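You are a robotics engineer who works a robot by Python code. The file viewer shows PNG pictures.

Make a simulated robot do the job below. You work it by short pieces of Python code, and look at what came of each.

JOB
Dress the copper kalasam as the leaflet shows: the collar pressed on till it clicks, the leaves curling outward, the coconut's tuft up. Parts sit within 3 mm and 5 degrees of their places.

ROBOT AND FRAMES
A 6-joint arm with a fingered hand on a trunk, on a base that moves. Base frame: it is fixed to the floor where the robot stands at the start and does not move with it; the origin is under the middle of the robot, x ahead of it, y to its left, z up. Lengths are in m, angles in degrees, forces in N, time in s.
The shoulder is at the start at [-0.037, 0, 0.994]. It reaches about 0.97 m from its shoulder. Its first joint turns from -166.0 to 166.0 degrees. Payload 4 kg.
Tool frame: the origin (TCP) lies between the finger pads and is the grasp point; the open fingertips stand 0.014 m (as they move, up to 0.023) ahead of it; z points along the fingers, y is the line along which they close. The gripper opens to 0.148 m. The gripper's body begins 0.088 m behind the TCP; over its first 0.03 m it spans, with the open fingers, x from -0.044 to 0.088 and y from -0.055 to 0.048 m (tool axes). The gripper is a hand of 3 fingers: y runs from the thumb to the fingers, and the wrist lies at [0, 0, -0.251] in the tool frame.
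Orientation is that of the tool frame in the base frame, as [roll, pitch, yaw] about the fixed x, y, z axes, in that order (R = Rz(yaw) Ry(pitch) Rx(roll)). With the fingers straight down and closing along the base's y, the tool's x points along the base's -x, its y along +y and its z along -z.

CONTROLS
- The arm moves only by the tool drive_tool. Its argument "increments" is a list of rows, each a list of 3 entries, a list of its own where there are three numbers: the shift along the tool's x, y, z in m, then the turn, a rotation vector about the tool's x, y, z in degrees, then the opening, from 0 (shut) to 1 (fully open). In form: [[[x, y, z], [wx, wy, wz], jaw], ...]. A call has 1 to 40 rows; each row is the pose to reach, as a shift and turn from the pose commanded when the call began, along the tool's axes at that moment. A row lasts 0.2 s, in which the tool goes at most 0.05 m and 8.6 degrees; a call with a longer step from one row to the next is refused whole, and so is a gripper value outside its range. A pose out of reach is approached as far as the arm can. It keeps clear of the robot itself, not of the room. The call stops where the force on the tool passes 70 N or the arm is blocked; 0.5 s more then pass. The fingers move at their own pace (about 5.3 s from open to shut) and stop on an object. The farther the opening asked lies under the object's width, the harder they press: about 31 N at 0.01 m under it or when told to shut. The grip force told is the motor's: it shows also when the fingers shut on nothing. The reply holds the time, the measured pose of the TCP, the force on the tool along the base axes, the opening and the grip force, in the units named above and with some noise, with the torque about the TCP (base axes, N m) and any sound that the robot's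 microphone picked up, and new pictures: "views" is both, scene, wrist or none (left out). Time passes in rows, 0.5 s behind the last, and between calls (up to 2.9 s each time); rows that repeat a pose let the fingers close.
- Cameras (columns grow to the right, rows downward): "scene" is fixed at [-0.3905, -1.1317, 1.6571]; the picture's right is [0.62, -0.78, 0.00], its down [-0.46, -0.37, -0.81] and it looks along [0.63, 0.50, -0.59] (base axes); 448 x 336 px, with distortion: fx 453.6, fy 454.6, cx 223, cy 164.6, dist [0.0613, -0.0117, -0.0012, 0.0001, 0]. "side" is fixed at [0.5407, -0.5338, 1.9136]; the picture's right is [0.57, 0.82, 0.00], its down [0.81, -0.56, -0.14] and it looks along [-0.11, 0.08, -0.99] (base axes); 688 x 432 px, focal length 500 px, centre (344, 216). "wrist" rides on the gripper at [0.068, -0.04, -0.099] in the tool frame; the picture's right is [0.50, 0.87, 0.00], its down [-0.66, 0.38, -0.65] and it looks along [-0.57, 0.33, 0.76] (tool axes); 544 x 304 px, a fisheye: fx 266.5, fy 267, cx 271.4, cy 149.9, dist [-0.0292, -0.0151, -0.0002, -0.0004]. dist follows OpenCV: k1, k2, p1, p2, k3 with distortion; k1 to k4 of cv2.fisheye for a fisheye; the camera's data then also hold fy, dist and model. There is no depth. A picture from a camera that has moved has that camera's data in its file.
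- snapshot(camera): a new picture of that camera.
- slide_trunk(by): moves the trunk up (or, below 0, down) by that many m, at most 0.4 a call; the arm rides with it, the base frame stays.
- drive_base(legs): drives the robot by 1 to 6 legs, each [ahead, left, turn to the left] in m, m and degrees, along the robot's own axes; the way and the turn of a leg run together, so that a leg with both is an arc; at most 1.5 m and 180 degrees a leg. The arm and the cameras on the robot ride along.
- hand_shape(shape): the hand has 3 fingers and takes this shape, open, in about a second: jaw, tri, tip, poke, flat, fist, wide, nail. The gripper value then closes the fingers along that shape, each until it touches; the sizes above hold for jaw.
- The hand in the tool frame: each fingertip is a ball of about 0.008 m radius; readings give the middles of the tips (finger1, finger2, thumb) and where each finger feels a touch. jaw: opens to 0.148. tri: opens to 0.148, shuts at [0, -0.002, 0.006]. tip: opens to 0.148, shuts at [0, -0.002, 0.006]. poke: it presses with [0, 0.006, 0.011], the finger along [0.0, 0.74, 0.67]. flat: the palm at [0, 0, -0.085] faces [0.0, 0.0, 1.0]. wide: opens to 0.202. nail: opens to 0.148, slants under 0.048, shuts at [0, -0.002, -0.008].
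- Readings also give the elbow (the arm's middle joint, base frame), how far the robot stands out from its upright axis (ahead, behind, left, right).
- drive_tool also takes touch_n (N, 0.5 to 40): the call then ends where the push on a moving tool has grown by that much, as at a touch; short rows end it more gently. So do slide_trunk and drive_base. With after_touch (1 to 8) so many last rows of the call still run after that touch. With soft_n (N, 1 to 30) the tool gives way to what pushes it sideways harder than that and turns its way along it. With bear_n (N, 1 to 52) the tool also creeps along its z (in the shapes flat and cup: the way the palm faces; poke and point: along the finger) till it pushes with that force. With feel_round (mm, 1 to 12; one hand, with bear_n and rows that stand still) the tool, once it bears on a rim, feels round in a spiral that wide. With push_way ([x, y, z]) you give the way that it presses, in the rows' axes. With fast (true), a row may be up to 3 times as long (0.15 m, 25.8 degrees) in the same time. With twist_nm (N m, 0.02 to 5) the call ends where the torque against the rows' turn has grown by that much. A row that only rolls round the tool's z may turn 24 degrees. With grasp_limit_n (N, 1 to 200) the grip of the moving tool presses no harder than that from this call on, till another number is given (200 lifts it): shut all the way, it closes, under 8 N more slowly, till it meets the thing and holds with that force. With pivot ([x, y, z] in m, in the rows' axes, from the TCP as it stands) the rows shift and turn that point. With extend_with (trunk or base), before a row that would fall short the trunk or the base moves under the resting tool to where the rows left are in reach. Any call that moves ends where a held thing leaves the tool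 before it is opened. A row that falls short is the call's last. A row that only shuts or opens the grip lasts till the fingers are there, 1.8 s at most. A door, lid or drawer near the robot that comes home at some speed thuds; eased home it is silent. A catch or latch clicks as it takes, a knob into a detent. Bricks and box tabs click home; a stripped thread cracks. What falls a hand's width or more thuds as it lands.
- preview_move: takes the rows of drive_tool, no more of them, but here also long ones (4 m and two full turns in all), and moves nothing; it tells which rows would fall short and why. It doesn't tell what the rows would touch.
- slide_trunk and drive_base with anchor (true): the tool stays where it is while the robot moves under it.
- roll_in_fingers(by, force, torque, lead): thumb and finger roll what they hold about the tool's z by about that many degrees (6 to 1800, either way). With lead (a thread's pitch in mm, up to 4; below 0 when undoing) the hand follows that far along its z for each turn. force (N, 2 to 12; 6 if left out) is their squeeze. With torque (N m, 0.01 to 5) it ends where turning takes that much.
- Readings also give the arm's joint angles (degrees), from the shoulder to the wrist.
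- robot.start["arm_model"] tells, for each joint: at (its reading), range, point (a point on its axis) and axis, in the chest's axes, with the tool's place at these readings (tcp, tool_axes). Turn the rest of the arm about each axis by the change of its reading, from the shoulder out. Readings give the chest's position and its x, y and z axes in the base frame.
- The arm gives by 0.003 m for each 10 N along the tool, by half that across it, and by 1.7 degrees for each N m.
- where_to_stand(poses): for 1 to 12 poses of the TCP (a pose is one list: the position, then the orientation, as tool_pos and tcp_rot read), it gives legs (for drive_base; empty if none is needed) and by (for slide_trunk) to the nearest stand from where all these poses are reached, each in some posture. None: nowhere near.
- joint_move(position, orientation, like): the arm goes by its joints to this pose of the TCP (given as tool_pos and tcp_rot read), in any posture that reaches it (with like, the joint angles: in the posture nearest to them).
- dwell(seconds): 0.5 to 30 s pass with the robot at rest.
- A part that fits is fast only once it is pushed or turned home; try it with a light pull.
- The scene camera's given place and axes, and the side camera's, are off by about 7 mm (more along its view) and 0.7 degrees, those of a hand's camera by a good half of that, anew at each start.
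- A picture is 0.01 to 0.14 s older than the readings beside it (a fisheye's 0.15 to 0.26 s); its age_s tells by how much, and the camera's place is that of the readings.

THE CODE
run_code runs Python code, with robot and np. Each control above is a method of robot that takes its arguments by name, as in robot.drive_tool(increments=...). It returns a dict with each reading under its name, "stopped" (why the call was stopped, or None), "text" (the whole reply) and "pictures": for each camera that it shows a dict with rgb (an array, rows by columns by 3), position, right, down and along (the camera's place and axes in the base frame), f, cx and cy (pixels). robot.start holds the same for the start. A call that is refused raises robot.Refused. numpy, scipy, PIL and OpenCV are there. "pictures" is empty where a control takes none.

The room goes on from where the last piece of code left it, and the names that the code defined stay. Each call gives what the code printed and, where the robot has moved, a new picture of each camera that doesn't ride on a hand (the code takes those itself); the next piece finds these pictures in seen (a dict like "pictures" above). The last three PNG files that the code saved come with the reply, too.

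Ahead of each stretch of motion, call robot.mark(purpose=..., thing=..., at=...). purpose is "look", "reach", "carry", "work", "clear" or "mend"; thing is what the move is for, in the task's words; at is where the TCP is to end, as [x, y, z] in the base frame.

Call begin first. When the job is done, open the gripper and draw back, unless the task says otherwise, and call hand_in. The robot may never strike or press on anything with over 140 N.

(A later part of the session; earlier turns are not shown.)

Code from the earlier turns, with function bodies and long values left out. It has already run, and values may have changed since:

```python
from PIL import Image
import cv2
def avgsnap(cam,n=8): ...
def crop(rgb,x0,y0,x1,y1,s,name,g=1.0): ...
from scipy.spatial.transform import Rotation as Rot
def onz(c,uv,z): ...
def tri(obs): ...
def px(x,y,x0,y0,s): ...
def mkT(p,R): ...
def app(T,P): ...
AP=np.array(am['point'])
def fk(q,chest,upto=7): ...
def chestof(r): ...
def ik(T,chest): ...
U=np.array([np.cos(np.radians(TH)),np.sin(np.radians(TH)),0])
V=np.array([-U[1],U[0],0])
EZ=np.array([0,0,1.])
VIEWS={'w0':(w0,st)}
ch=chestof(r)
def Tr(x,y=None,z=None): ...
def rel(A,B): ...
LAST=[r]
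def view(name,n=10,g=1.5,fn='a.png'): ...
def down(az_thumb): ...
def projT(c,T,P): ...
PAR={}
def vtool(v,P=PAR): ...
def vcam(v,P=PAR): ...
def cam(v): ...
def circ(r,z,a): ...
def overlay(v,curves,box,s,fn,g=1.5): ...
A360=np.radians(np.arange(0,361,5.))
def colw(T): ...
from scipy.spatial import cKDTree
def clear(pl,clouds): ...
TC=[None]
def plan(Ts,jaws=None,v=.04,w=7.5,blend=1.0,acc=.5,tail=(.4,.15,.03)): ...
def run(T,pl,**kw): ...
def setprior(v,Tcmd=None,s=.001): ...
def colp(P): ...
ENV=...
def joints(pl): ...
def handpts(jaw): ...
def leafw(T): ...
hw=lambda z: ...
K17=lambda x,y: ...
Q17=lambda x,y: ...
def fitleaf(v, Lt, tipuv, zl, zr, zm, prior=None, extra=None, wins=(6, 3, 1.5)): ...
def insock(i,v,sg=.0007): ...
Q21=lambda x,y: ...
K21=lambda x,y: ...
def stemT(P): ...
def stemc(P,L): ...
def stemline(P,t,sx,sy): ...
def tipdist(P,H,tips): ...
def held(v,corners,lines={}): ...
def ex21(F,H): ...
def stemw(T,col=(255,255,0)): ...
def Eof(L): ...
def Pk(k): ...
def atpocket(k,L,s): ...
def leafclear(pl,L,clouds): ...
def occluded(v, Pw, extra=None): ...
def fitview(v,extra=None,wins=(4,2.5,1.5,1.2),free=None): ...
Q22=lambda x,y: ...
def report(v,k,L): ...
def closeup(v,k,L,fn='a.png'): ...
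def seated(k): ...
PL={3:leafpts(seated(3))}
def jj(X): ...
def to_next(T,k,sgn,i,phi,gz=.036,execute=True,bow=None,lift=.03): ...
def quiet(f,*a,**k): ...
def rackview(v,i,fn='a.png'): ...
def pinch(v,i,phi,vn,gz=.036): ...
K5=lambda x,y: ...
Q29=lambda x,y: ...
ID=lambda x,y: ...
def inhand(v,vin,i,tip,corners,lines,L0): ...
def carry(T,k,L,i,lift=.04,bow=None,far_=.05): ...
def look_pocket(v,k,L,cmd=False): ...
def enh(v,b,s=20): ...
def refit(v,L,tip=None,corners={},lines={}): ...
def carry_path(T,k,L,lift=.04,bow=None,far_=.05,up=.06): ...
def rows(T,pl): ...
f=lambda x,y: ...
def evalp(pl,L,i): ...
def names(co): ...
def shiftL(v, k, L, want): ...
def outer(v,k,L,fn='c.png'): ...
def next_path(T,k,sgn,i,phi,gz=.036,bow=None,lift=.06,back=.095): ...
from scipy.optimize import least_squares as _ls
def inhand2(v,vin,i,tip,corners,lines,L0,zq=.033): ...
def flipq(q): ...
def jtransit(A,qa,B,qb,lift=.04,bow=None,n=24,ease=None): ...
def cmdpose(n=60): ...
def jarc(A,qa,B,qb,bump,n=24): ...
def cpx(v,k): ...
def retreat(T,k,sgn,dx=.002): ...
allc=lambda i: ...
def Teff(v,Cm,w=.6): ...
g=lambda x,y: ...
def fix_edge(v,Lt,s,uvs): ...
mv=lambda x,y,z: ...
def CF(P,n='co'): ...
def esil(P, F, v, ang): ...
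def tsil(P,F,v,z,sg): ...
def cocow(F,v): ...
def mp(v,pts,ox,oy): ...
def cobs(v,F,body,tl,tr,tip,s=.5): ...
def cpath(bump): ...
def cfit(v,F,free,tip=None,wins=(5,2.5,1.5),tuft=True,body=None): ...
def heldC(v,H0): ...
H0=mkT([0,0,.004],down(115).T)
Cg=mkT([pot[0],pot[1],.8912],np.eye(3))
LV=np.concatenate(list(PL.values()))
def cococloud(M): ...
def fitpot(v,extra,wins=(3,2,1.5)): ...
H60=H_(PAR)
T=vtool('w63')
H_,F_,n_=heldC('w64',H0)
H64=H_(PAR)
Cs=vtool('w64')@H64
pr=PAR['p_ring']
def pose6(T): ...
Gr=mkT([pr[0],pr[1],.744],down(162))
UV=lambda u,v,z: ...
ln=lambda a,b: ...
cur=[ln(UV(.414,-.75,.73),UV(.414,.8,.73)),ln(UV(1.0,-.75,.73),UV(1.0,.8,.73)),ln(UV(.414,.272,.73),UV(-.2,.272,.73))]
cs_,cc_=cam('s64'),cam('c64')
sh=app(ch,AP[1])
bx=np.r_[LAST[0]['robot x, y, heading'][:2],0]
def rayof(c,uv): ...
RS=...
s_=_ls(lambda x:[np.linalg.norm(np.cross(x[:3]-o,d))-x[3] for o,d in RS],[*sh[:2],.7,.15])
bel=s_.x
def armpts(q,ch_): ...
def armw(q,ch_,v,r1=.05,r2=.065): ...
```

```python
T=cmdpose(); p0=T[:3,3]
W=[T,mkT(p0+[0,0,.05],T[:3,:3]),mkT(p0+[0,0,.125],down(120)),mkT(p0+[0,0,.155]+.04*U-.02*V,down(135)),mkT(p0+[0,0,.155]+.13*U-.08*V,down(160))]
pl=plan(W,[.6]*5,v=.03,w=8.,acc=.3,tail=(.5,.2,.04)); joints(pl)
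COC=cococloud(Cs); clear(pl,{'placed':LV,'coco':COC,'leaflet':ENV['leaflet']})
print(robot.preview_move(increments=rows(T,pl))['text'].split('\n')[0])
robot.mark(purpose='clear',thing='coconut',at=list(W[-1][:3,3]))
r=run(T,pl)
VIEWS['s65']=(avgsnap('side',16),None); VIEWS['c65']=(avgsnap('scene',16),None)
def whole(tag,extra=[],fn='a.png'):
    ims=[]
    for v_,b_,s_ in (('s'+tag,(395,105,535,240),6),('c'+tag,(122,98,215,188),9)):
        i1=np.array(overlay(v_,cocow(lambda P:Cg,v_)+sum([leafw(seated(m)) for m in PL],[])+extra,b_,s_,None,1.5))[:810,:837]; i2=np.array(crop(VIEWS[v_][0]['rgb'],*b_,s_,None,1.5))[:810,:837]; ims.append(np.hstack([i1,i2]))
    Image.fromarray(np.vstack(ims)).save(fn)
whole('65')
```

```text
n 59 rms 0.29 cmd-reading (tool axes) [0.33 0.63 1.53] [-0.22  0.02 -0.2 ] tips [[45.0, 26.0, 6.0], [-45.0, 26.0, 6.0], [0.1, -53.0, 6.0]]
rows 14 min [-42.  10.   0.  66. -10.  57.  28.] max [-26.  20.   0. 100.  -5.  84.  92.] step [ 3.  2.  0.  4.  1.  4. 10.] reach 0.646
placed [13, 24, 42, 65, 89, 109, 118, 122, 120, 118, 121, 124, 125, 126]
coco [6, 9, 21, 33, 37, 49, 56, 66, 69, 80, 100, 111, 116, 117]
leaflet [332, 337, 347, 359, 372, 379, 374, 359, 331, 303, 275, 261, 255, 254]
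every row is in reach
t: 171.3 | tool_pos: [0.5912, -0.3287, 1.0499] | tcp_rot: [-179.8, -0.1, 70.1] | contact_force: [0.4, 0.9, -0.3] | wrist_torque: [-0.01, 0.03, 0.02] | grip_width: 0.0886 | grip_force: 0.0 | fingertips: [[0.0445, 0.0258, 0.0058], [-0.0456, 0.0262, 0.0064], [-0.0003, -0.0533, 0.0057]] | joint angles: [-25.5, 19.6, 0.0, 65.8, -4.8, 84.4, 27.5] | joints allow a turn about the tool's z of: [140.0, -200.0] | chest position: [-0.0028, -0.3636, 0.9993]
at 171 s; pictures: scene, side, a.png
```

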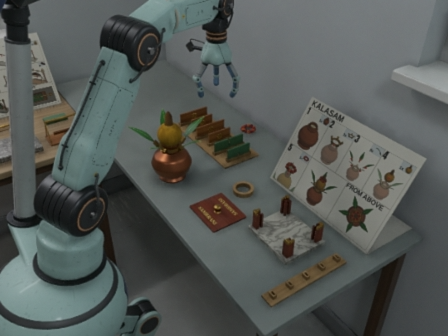

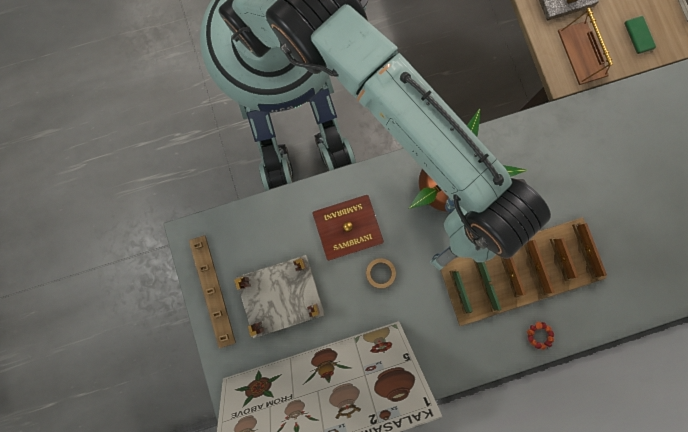

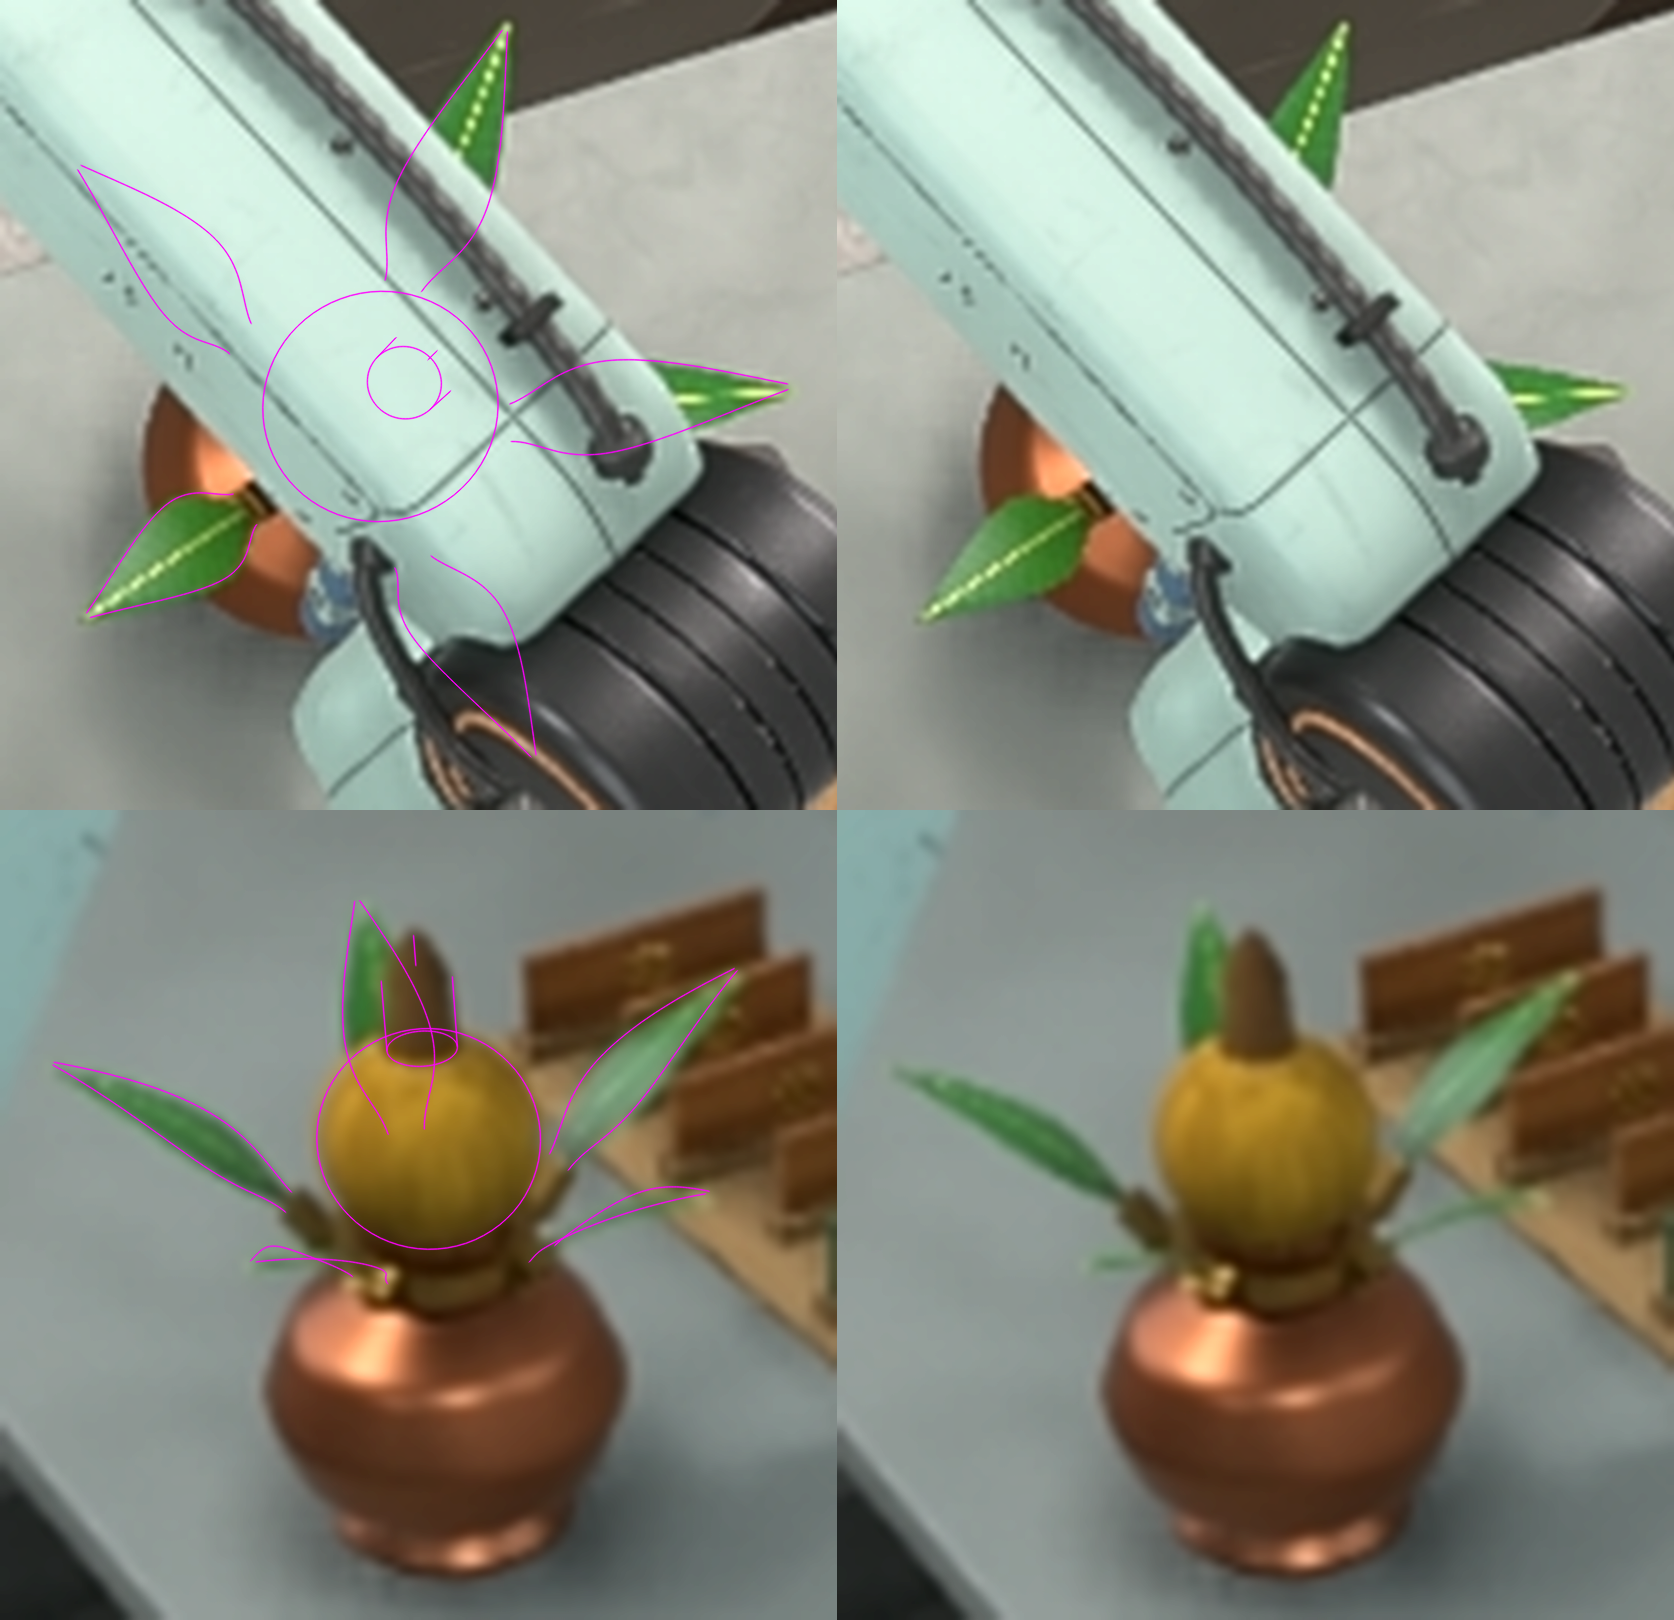

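```python
robot.mark(purpose='reach',thing='flower ring',at=[float(pr[0]),float(pr[1]),.744])
r=robot.drive_base(legs=[[.132,.26,0.]]); LAST[0]=r; print(r['text'])
ch=chestof(r); sh=app(ch,AP[1]); print('shoulder',sh@U,sh@V,sh[2]); print(ik(Gr,ch),ik(mkT([.491,-.213,.937],down(162)),ch))
view('w66',12,fn='a.png'); setprior('w66',None,.002)
```

```text
t: 174.2
tool_pos: [0.7957, -0.1284, 1.051]
tcp_rot: [-179.9, -0.1, 70.2]
contact_force: [0.3, 0.6, 1.2]
wrist_torque: [0.0, 0.0, -0.02]
grip_width: 0.0886
grip_force: 0.1
shape: jaw
fingertips: [[0.0445, 0.0258, 0.0058], [-0.0456, 0.0262, 0.0064], [-0.0003, -0.0533, 0.0057]]
joint angles: [-25.6, 19.6, 0.0, 65.8, -4.9, 84.4, 27.6]
elbow: [0.4508, -0.1694, 1.2966]
trunk travel left (down, up): [-0.143, 0.174]
robot x, y, heading: [0.2685, -0.1812, -17.9]
stands out: [0.539, 0.316, 0.354, 0.26]
chest position: [0.2006, -0.1647, 1.0004]
chest axes: [[0.9328, -0.3009, -0.1983], [0.307, 0.9517, 0.0004], [0.1886, -0.0612, 0.9801]]
shoulder 0.2705819236062724 -0.09600592795514955 0.994451
(array([-12.6078,  51.882 ,   0.    ,  56.1867,  -2.8661,  60.7897,  13.9022]), np.float64(0.6711358620620278)) (array([-11.2117, -21.7865,   0.    , 138.3345,  -2.8208,  52.2559,  12.8603]), np.float64(0.32826458512371703))
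at 174 s; pictures: scene, side, a.png
```

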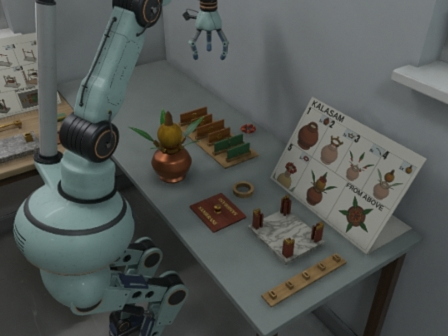

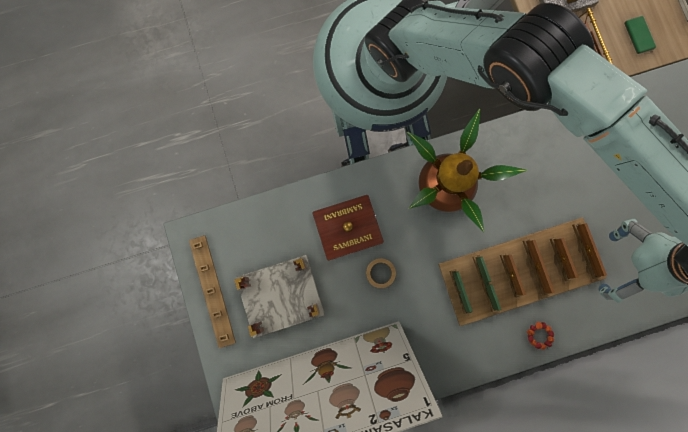

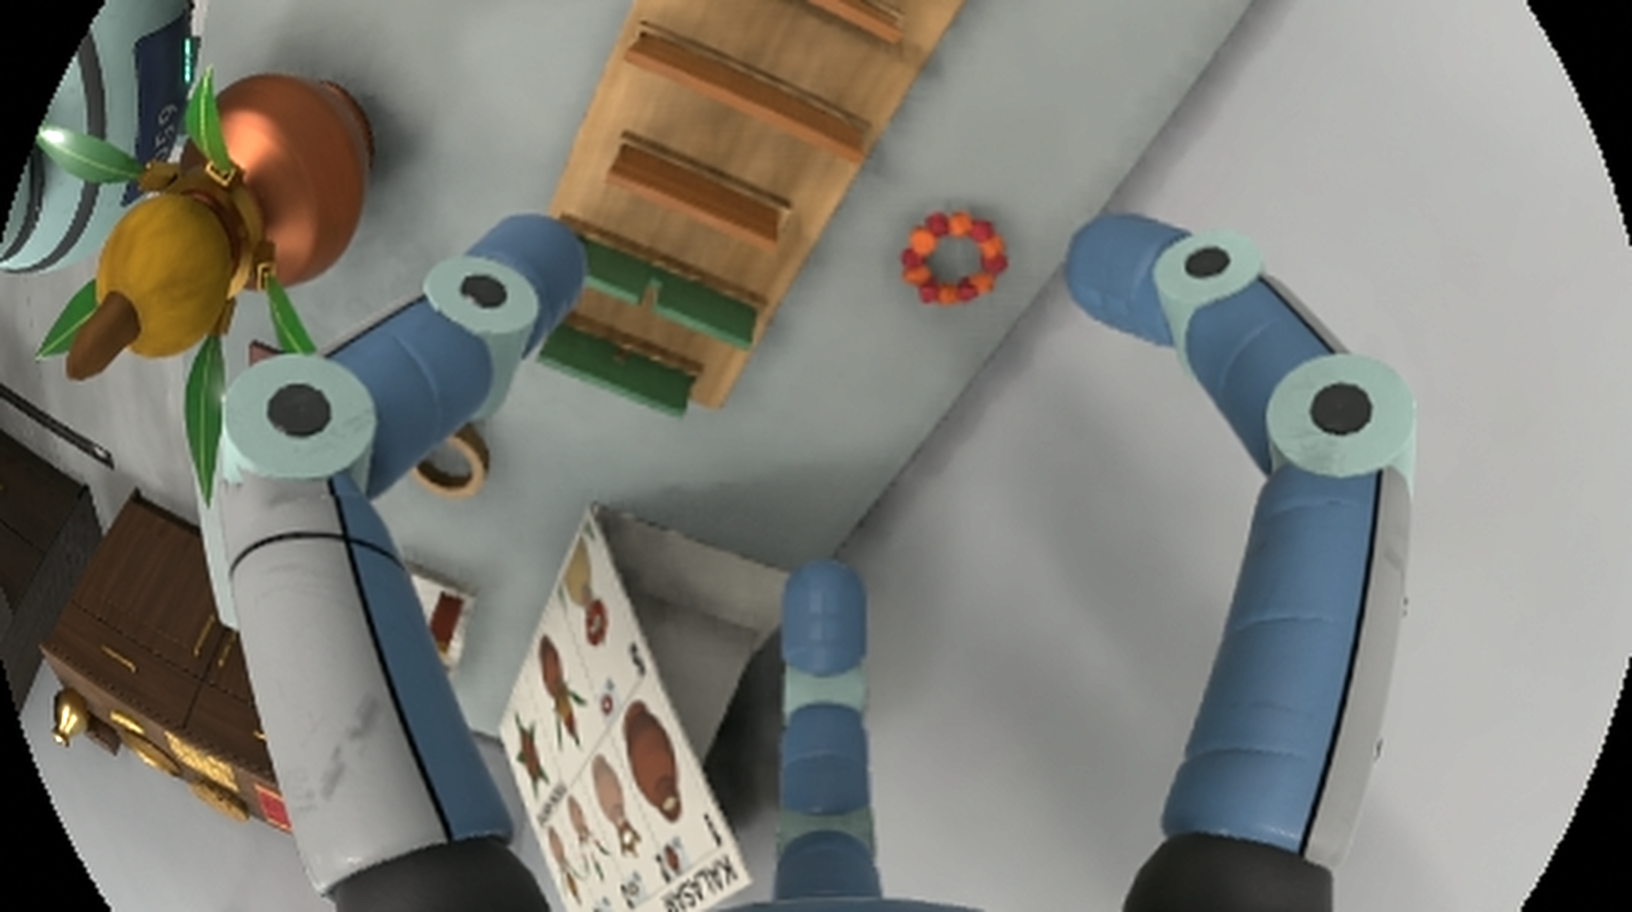

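```python
cw=cam('w66')
for x,y in ((1240,12),(1120,185),(1000,350),(860,525)):
    q_=onz(cw,px(x,y,0,0,3),.73); print('edge',round(q_@U,4),round(q_@V,3))
q_=onz(cw,px(954,258,0,0,3),.7365); print('ring wrist',q_,q_@U,q_@V); q2=onz(cam('s64'),px(390,412,521,315,20),.7365); print('ring side',q2,q2@U,q2@V)
print(tri([(cw,px(954,258,0,0,3)),(cam('s64'),px(390,412,521,315,20))]))
rc=(q_+q2)/2
T=cmdpose(); Gr=mkT([rc[0],rc[1],.744],down(162.3)); p0=T[:3,3]
W=[T,mkT(Gr[:3,3]+[0,0,.20]+.3*(p0-Gr[:3,3])*[1,1,0],Gr[:3,:3]),Tr(0,0,.11)@Tr(-.006*U)@Gr,Tr(0,0,.03)@Tr(-.003*U)@Gr]
pl=plan(W,[.55]*4,v=.032,acc=.4,tail=(.45,.18,.05,.01)); joints(pl)
clear(pl+[(Gr,.55)],{'plates':ENV['plates'],'leaflet':ENV['leaflet']})
hp_,rad_=handpts(.55); rad_=rad_.copy(); rad_[-1]=.045; print('max u',[round(float((app(x,hp_)@U+rad_).max()),3) for x,_ in pl+[(Gr,0)]])
def armclear(pl):
    tr_=cKDTree(np.r_[LV,COC,[app(Cs,[0,0,.082])]]); out=[]
    for x,_ in pl:
        S,E,Wr=armpts(ik(x,ch)[0],ch); out.append(int(1e3*(tr_.query(np.r_[np.linspace(S,E,40),np.linspace(E,Wr,40)])[0].min()-.058)))
    print('arm to dressed pot',out)
armclear(pl+[(Gr,0)])
print(robot.preview_move(increments=rows(T,pl+[(Tr(0,0,-.004)@Gr,.55)]))['text'])
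overlay('w66',cocow(lambda P:Cs,'w66')+sum([leafw(seated(m)) for m in PL],[])+[circ(.03,0,A360)+rc],(0,0,400,200),4,'a.png');
```

```text
edge 0.9842 0.267
edge 0.987 0.133
edge 0.9901 -0.001
edge 0.9898 -0.182
ring wrist [ 0.8938 -0.2408  0.7365] 0.9247045947813191 0.04235271986451562
ring side [ 0.8957 -0.2388  0.7365] 0.9258552496296363 0.04481021546986399
(array([ 0.8939, -0.2396,  0.7394]), [array([0.5, 0.2]), array([-0.2, -0.3])])
n 46 rms 0.29 cmd-reading (tool axes) [ 0.94 -0.28  0.73] [ 0.03 -0.15  0.02] tips [[45.0, 26.0, 6.0], [-45.0, 26.0, 5.9], [0.1, -53.0, 6.0]]
rows 15 min [-25.  21.   0.  56.  -5.  63.  14.] max [-13.  49.   0.  65.  -3.  84.  27.] step [2. 3. 0. 2. 0. 3. 2.] reach 0.671
plates [243, 228, 206, 184, 162, 139, 112, 84, 58, 32, 15, 12, 11, 11, 10, 1]
leaflet [337, 323, 303, 284, 267, 254, 245, 239, 236, 238, 242, 240, 240, 239, 239, 237]
max u [0.852, 0.865, 0.883, 0.902, 0.92, 0.937, 0.948, 0.958, 0.967, 0.97, 0.971, 0.972, 0.972, 0.972, 0.972, 0.975]
arm to dressed pot [117, 117, 115, 113, 110, 107, 103, 100, 95, 86, 78, 73, 72, 71, 71, 59]
every row is in reach
fingertips at the last pose, as now bent (base frame): [[0.933, -0.205, 0.734], [0.906, -0.291, 0.734], [0.844, -0.224, 0.734]]
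at 174 s; pictures: scene, side, a.png
```

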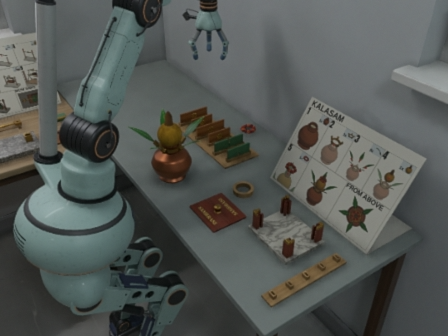

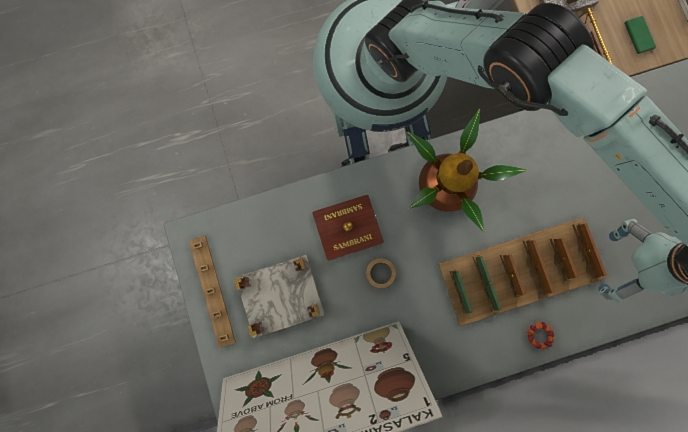

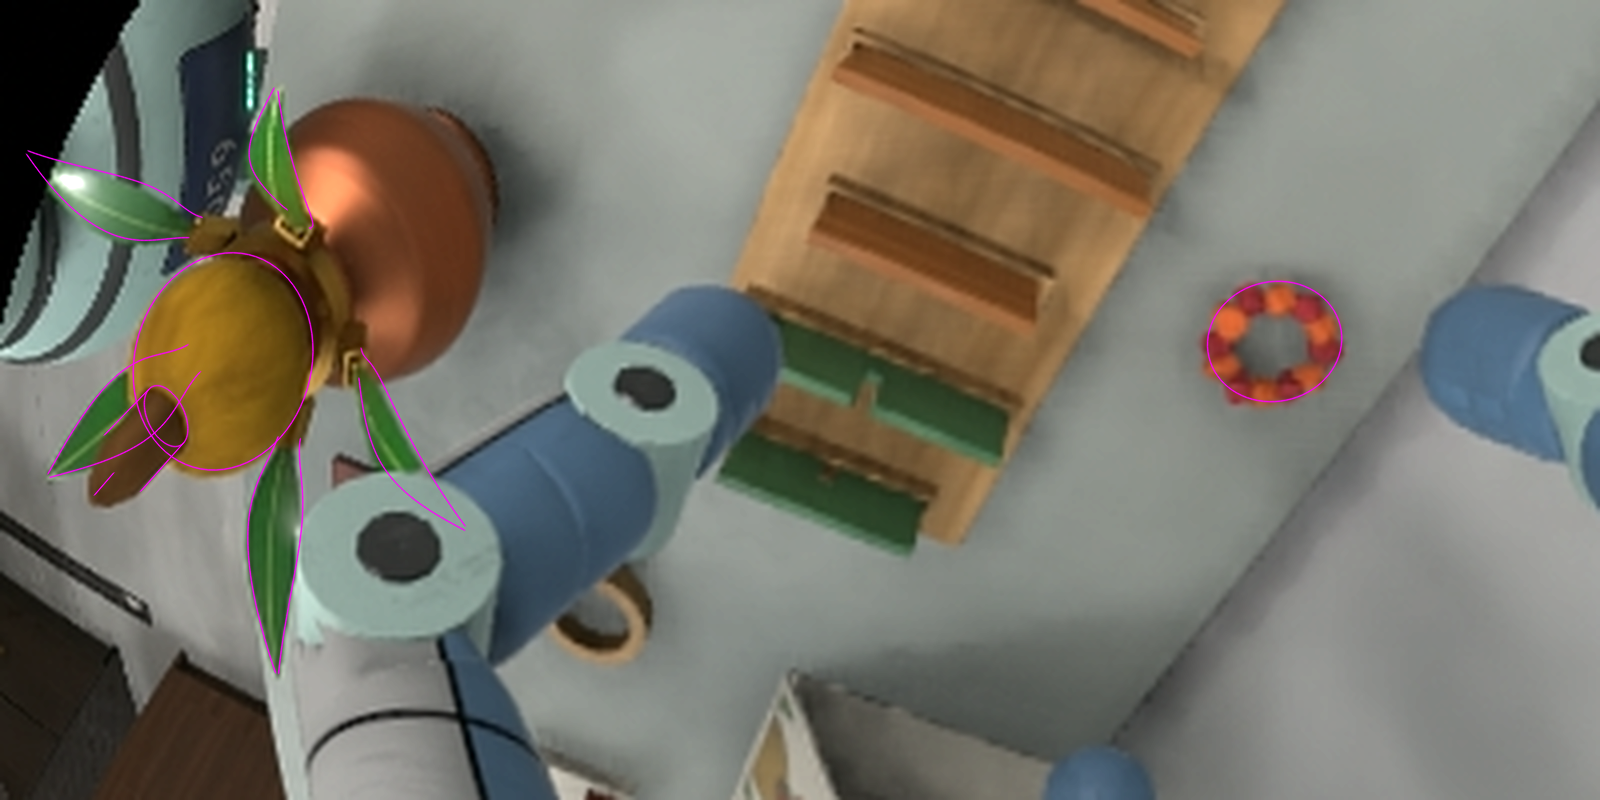

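```python
cs_=cam('s64'); PLT=[]
for (a,b,c,d) in (((1032,318),(1042,590),(812,238),(1016,512)),((1145,208),(1098,586),(838,72),(1063,482))):
    e1=tri([(cw,px(*a,0,0,4)),(cs_,px(*b,0,0,2))]); e0=tri([(cw,px(*c,0,0,4)),(cs_,px(*d,0,0,2))]); print([(round(e[0]@U,3),round(e[0]@V,3),round(e[0][2],3)) for e in(e1,e0)],e1[1])
    top=np.linspace(e0[0],e1[0]+.003*U,40); top[:,2]=max(.787,top[:,2].max())
    PLT+=[top+s*V-dz*EZ for s in(-.005,0,.005) for dz in np.arange(0,.05,.004)]
PLT=np.concatenate(PLT); clear(pl+[(Gr,.55),(Gr,.36)],{'near plates':PLT})
hp_,rad_=handpts(.55); mn=min((cKDTree(PLT).query(app(x,hp_))[0]-rad_).min() for x,_ in pl); print(mn)
if mn>.012:
    robot.mark(purpose='reach',thing='flower ring',at=list(Gr[:3,3]))
    r=run(T,pl)
    view('w67',14,fn=None); setprior('w67',TC[0],.0015); Cm=cmdpose()
    overlay('w67',[circ(.03,0,A360)+rc,circ(.017,0,A360)+rc],(0,0,544,304),3,'a.png')
    crop(VIEWS['w67'][0]['rgb'],205,35,345,165,9,'b.png',1.5)
```

```text
[(np.float64(0.821), np.float64(0.021), np.float64(0.776)), (np.float64(0.73), np.float64(0.02), np.float64(0.786))] [array([0.5, 0.3]), array([-0.2, -0.4])]
[(np.float64(0.836), np.float64(0.082), np.float64(0.777)), (np.float64(0.714), np.float64(0.083), np.float64(0.783))] [array([0.1, 0. ]), array([-0., -0.])]
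near plates [243, 228, 207, 184, 162, 139, 114, 89, 68, 49, 39, 37, 36, 35, 35, 29, 33]
0.03510592123971805
t: 177.2 | tool_pos: [0.8926, -0.2391, 0.7739] | tcp_rot: [-179.9, 0.0, 72.0] | contact_force: [-0.5, 0.1, 0.2] | wrist_torque: [0.0, -0.05, 0.01] | grip_width: 0.0813 | grip_force: 0.1 | fingertips: [[0.0424, 0.024, 0.0064], [-0.0412, 0.024, 0.0062], [-0.0003, -0.0488, 0.0059]] | joint angles: [-12.6, 48.3, 0.0, 58.1, -3.1, 62.5, 13.7] | joints allow a turn about the tool's z of: [160.0, -180.0] | chest position: [0.2021, -0.1633, 1.0002]
n 45 rms 0.28 cmd-reading (tool axes) [ 0.01 -0.98 -0.01] [-0.08  0.03 -0.26] tips [[42.0, 24.0, 6.0], [-41.9, 24.0, 6.0], [0.0, -48.9, 6.0]]
at 177 s; pictures: scene, side, a.png, b.png
```

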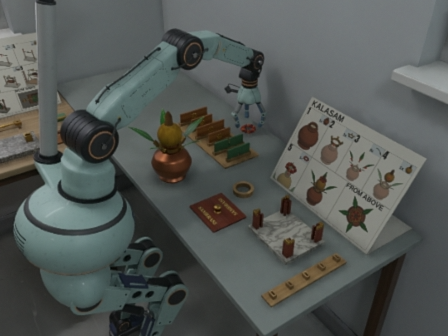

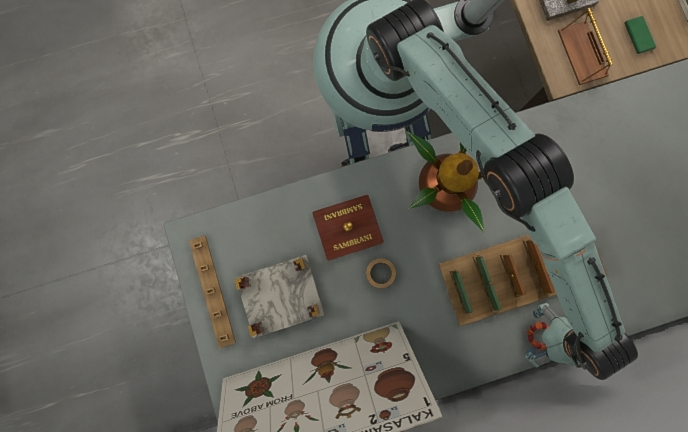

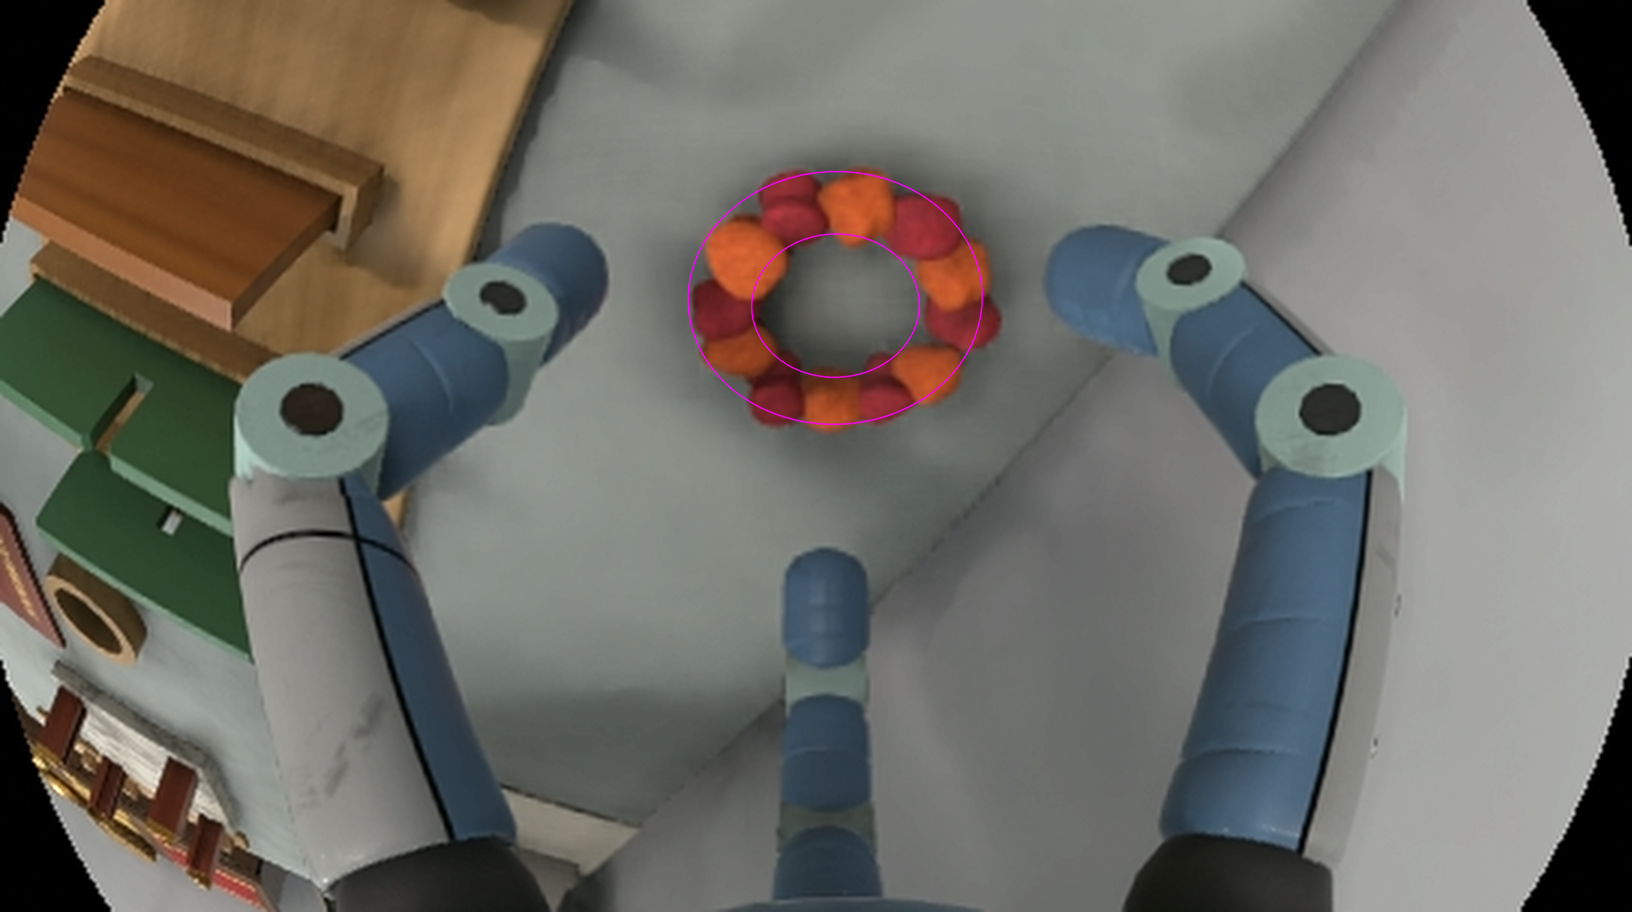

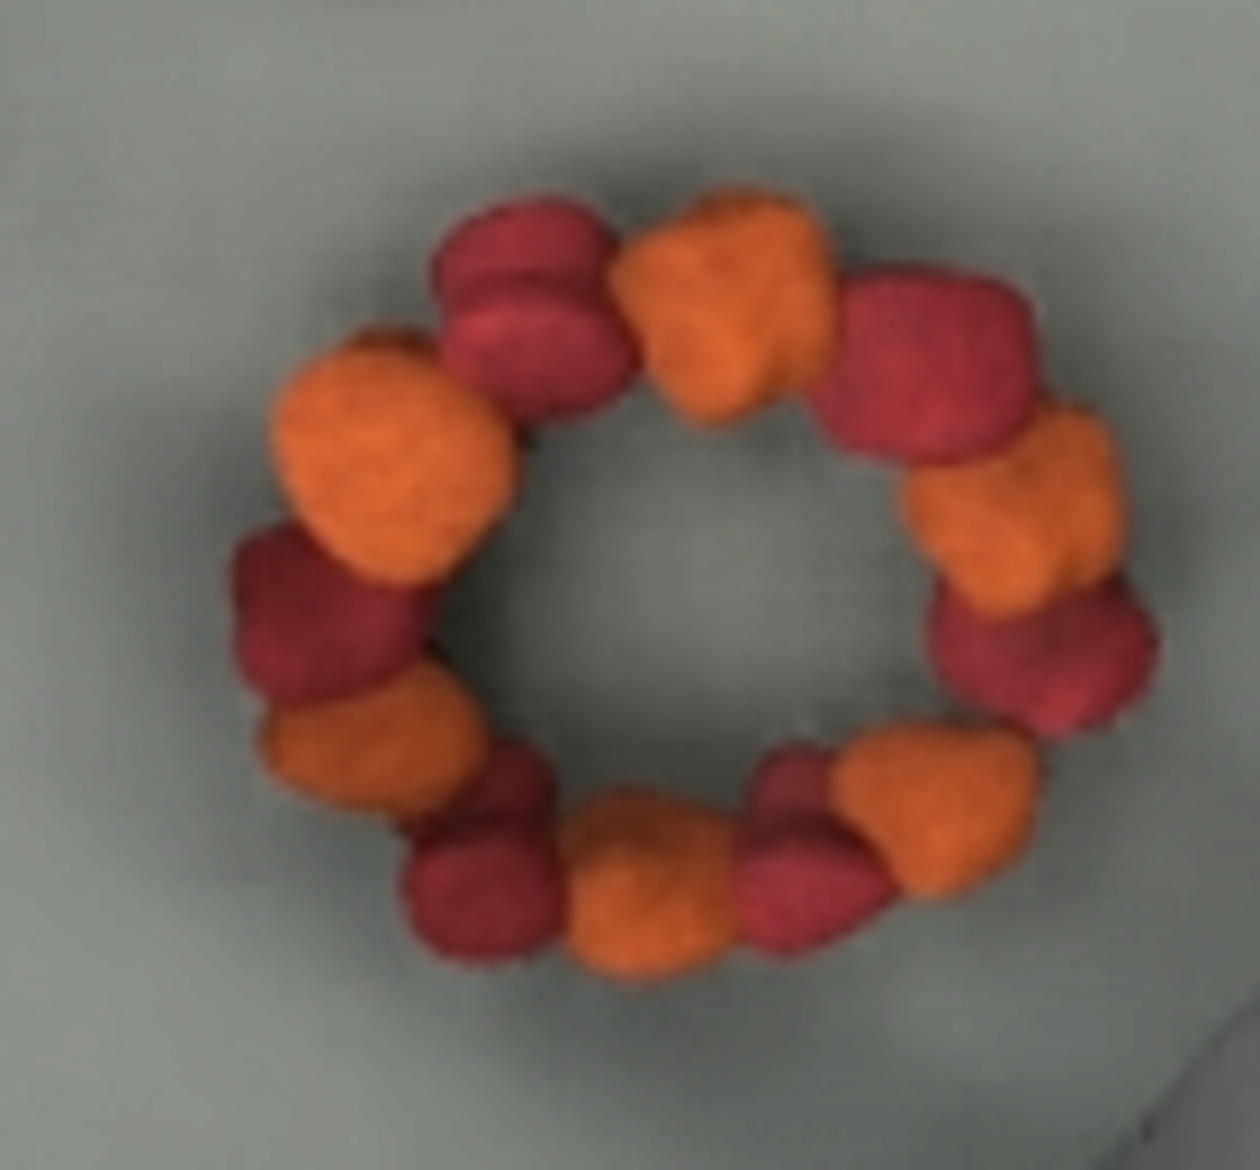

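```python
BD=[(535,305),(730,300),(920,362),(1020,500),(1040,640),(935,795),(800,855),(645,885),(490,855),(375,735),(330,605),(393,455)]
cw=cam('w67'); P_=np.array([onz(cw,px(x,y,205,35,9),.737) for x,y in BD])
s_=_ls(lambda x:np.concatenate([P_[n,:2]-x[:2]-x[2]*np.array([np.cos(x[3]-n*np.pi/6),np.sin(x[3]-n*np.pi/6)]) for n in range(12)])*1e3,[*rc[:2],.0235,2.2]); print(s_.x[:3],np.degrees(s_.x[3]),np.sqrt(np.mean(s_.fun**2)))
rc2=np.r_[s_.x[:2],.737]; Rr=s_.x[2]; a0=np.degrees(s_.x[3]); print('bead az',np.degrees(np.arctan2(*(P_-rc2)[:,1::-1].T)).round(0))
print('tri',tri([(cw,projT(VIEWS['w67'][0],vcam('w67'),rc2)[0]),(cam('w66'),px(954,258,0,0,3)),(cam('s64'),px(390,412,521,315,20))]))
img=VIEWS['w67'][0]['rgb'].astype(float); m_=(img[...,0]-img[...,1]>22); m_[:40]=0; m_[160:]=0; m_[:,:220]=0; m_[:,345:]=0
cn,_h=cv2.findContours(cv2.resize(m_.astype(np.uint8),None,fx=4,fy=4,interpolation=cv2.INTER_NEAREST),cv2.RETR_CCOMP,cv2.CHAIN_APPROX_NONE)
pts_=np.concatenate([c[::6,0] for c in cn if len(c)>100])/4-.375
RS=[rayof(cw,p) for p in pts_]; O_=np.array([o for o,d in RS]); D_=np.array([d for o,d in RS])
def tor(x):
    C_=circ(x[2],0,A360)+[x[0],x[1],.73+x[3]]
    return (np.linalg.norm(np.cross(C_[None]-O_[:,None],D_[:,None]),axis=2).min(1)-x[3])*1e3
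s2=_ls(tor,[*rc2[:2],Rr,.0065]); print('torus',s2.x,np.sqrt(np.mean(s2.fun**2)))
print(rel(Teff('w67',Cm,.8),mkT(np.r_[s2.x[:2],.7365],np.eye(3)))[0])
```

```text
[ 0.8963 -0.2395  0.0236] 126.52716846492362 0.784151391905983
bead az [ 125.   96.   65.   35.    9.  -27.  -54.  -84. -112. -144. -170.  159.]
tri (array([ 0.8949, -0.2395,  0.7379]), [array([-2.1,  0.3]), array([ 0.9, -0.2]), array([-0.2, -0. ])])
torus [ 0.8967 -0.2398  0.0236  0.0063] 1.4154193184397974
[0.0008 0.0048 0.0379]
at 177 s; pictures: none, as the robot has not moved
```

```python
T=Teff('w67',Cm,.8); rc3=np.array([.8962,-.2396,.7363])
Gr=mkT([rc3[0],rc3[1],.744],down(171.5))
robot.mark(purpose='reach',thing='flower ring',at=list(Gr[:3,3]))
pl=plan([T,Tr(0,0,.016)@Gr,Tr(0,0,.004)@Gr],[.52]*3,v=.005,w=3,acc=.7,tail=())+[(Tr(0,0,z)@Gr,.52) for z in (.002,.0008,-.0004,-.0016,-.0028,-.004)]
print(len(pl)); r=run(T,pl,touch_n=2.5)
view('w68',14,fn=None); setprior('w68',None,.0015)
overlay('w68',[circ(.03,0,A360)+rc3,circ(.0173,0,A360)+rc3],(130,0,414,230),5,'a.png');
```

```text
13
t: 180.0 | tool_pos: [0.8977, -0.2398, 0.7446] | tcp_rot: [-179.8, -0.2, 81.9] | contact_force: [0.6, 0.6, 1.7] | wrist_torque: [-0.07, -0.02, 0.02] | grip_width: 0.0763 | grip_force: 0.0 | fingertips: [[0.0381, 0.0229, 0.0058], [-0.0396, 0.0231, 0.0056], [0.0002, -0.0457, 0.0059]] | touch: [-, [-0.0411, 0.0236, 0.015], -] | joint angles: [-12.3, 51.5, 0.0, 56.6, -2.6, 60.9, 3.7] | joints allow a turn about the tool's z of: [160.0, -170.0] | chest position: [0.202, -0.1633, 1.0002] | stopped in row 11: the force on the tool changed by as much as was asked; the commanded pose now lies on the row's line, as far along as the tool got
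STOPPED stopped in row 11: the force on the tool changed by as much as was asked; the commanded pose now lies on the row's line, as far along as the tool got
at 180 s; pictures: scene, side, a.png
```

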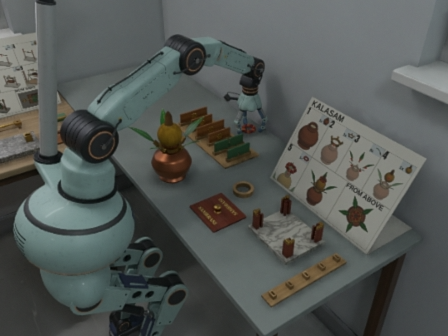

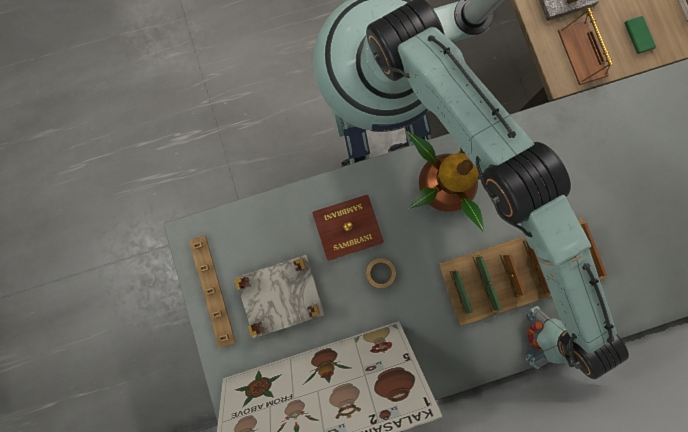

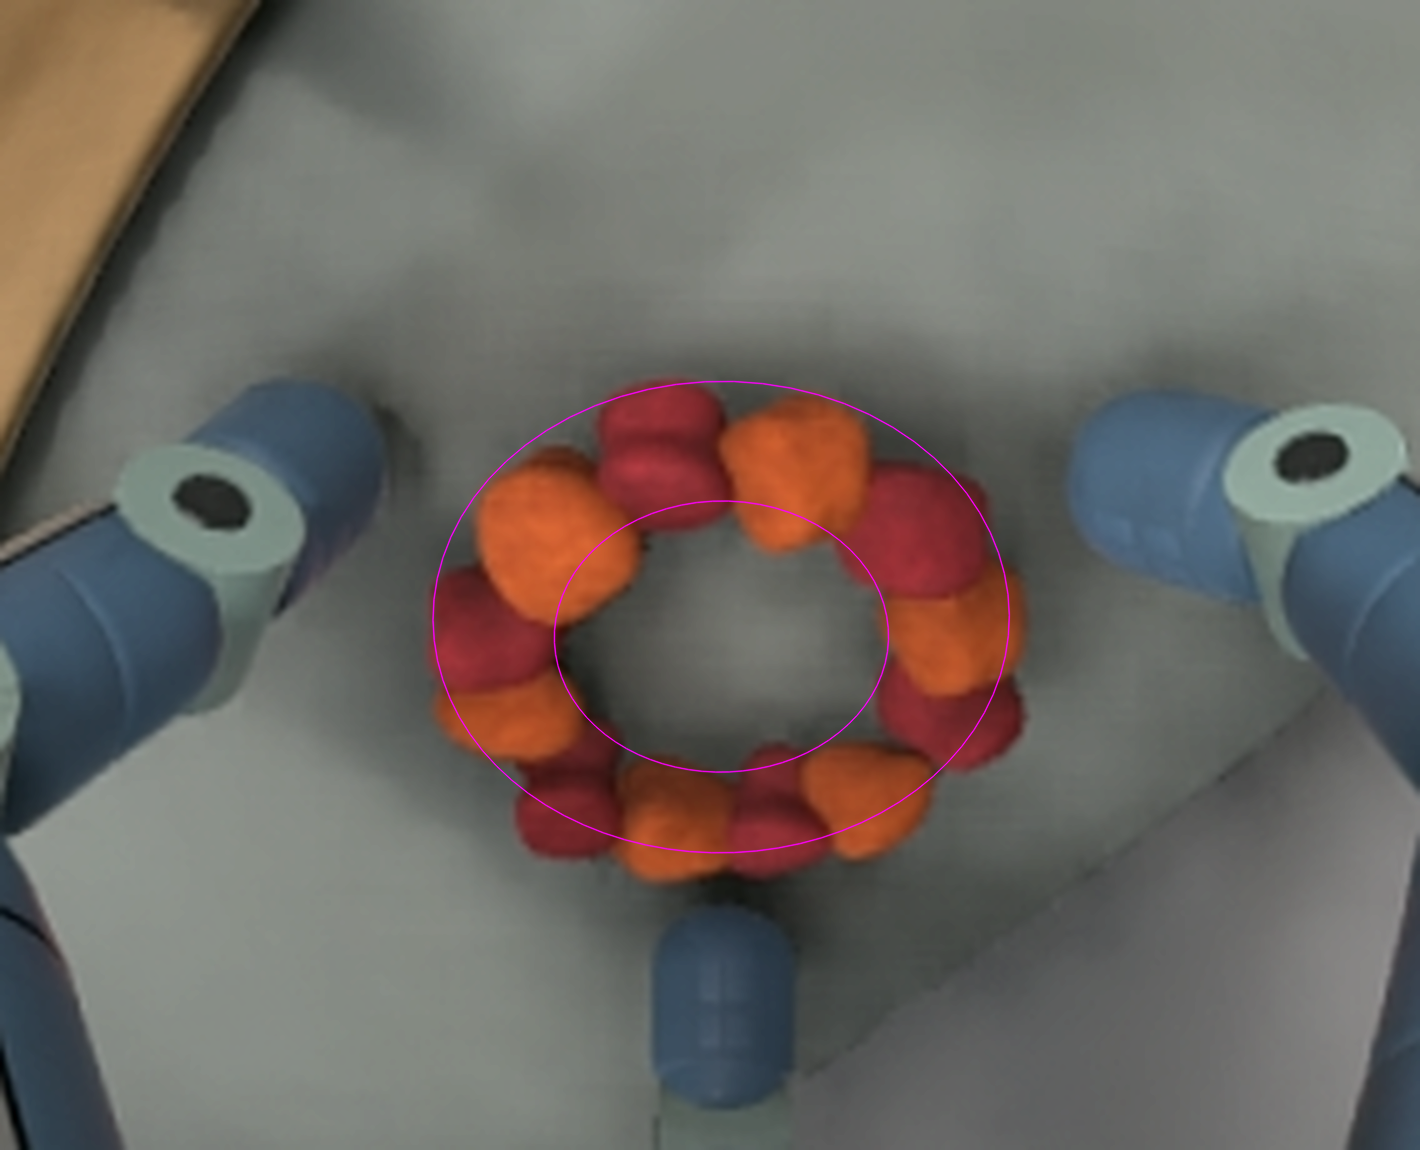

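```python
T=vtool('w68')
r=run(T,[(T,0.),(T,0.)],grasp_limit_n=8)
view('w69',14,fn=None); setprior('w69',None,.0015)
Rh0=mkT([0,0,.0083],np.diag([1.,-1,-1]))
ringw=lambda M:[app(M,circ(.03,0,A360)),app(M,circ(.0173,0,A360))]
overlay('w69',ringw(vtool('w69')@Rh0),(130,0,414,230),5,'a.png');
```

```text
t: 181.6 | tool_pos: [0.8965, -0.2403, 0.7461] | tcp_rot: [-179.8, -0.3, 81.9] | contact_force: [0.2, -1.3, 1.3] | mean force: [0.53, -0.23, 1.75] | wrist_torque: [-0.03, 0.0, 0.0] | grip_width: 0.056 | grip_force: 8.1 | fingertips: [[0.0303, 0.0182, 0.0062], [-0.0333, 0.0185, 0.0063], [-0.0003, -0.0343, 0.0066]] | touch: [[0.0262, 0.0161, 0.0071], [-0.027, 0.0163, 0.0072], [-0.0002, -0.028, 0.0072]] | joint angles: [-12.3, 51.4, 0.0, 56.9, -2.5, 60.7, 3.5] | joints allow a turn about the tool's z of: [160.0, -170.0] | chest position: [0.2021, -0.1633, 1.0001]
at 182 s; pictures: scene, side, a.png
```

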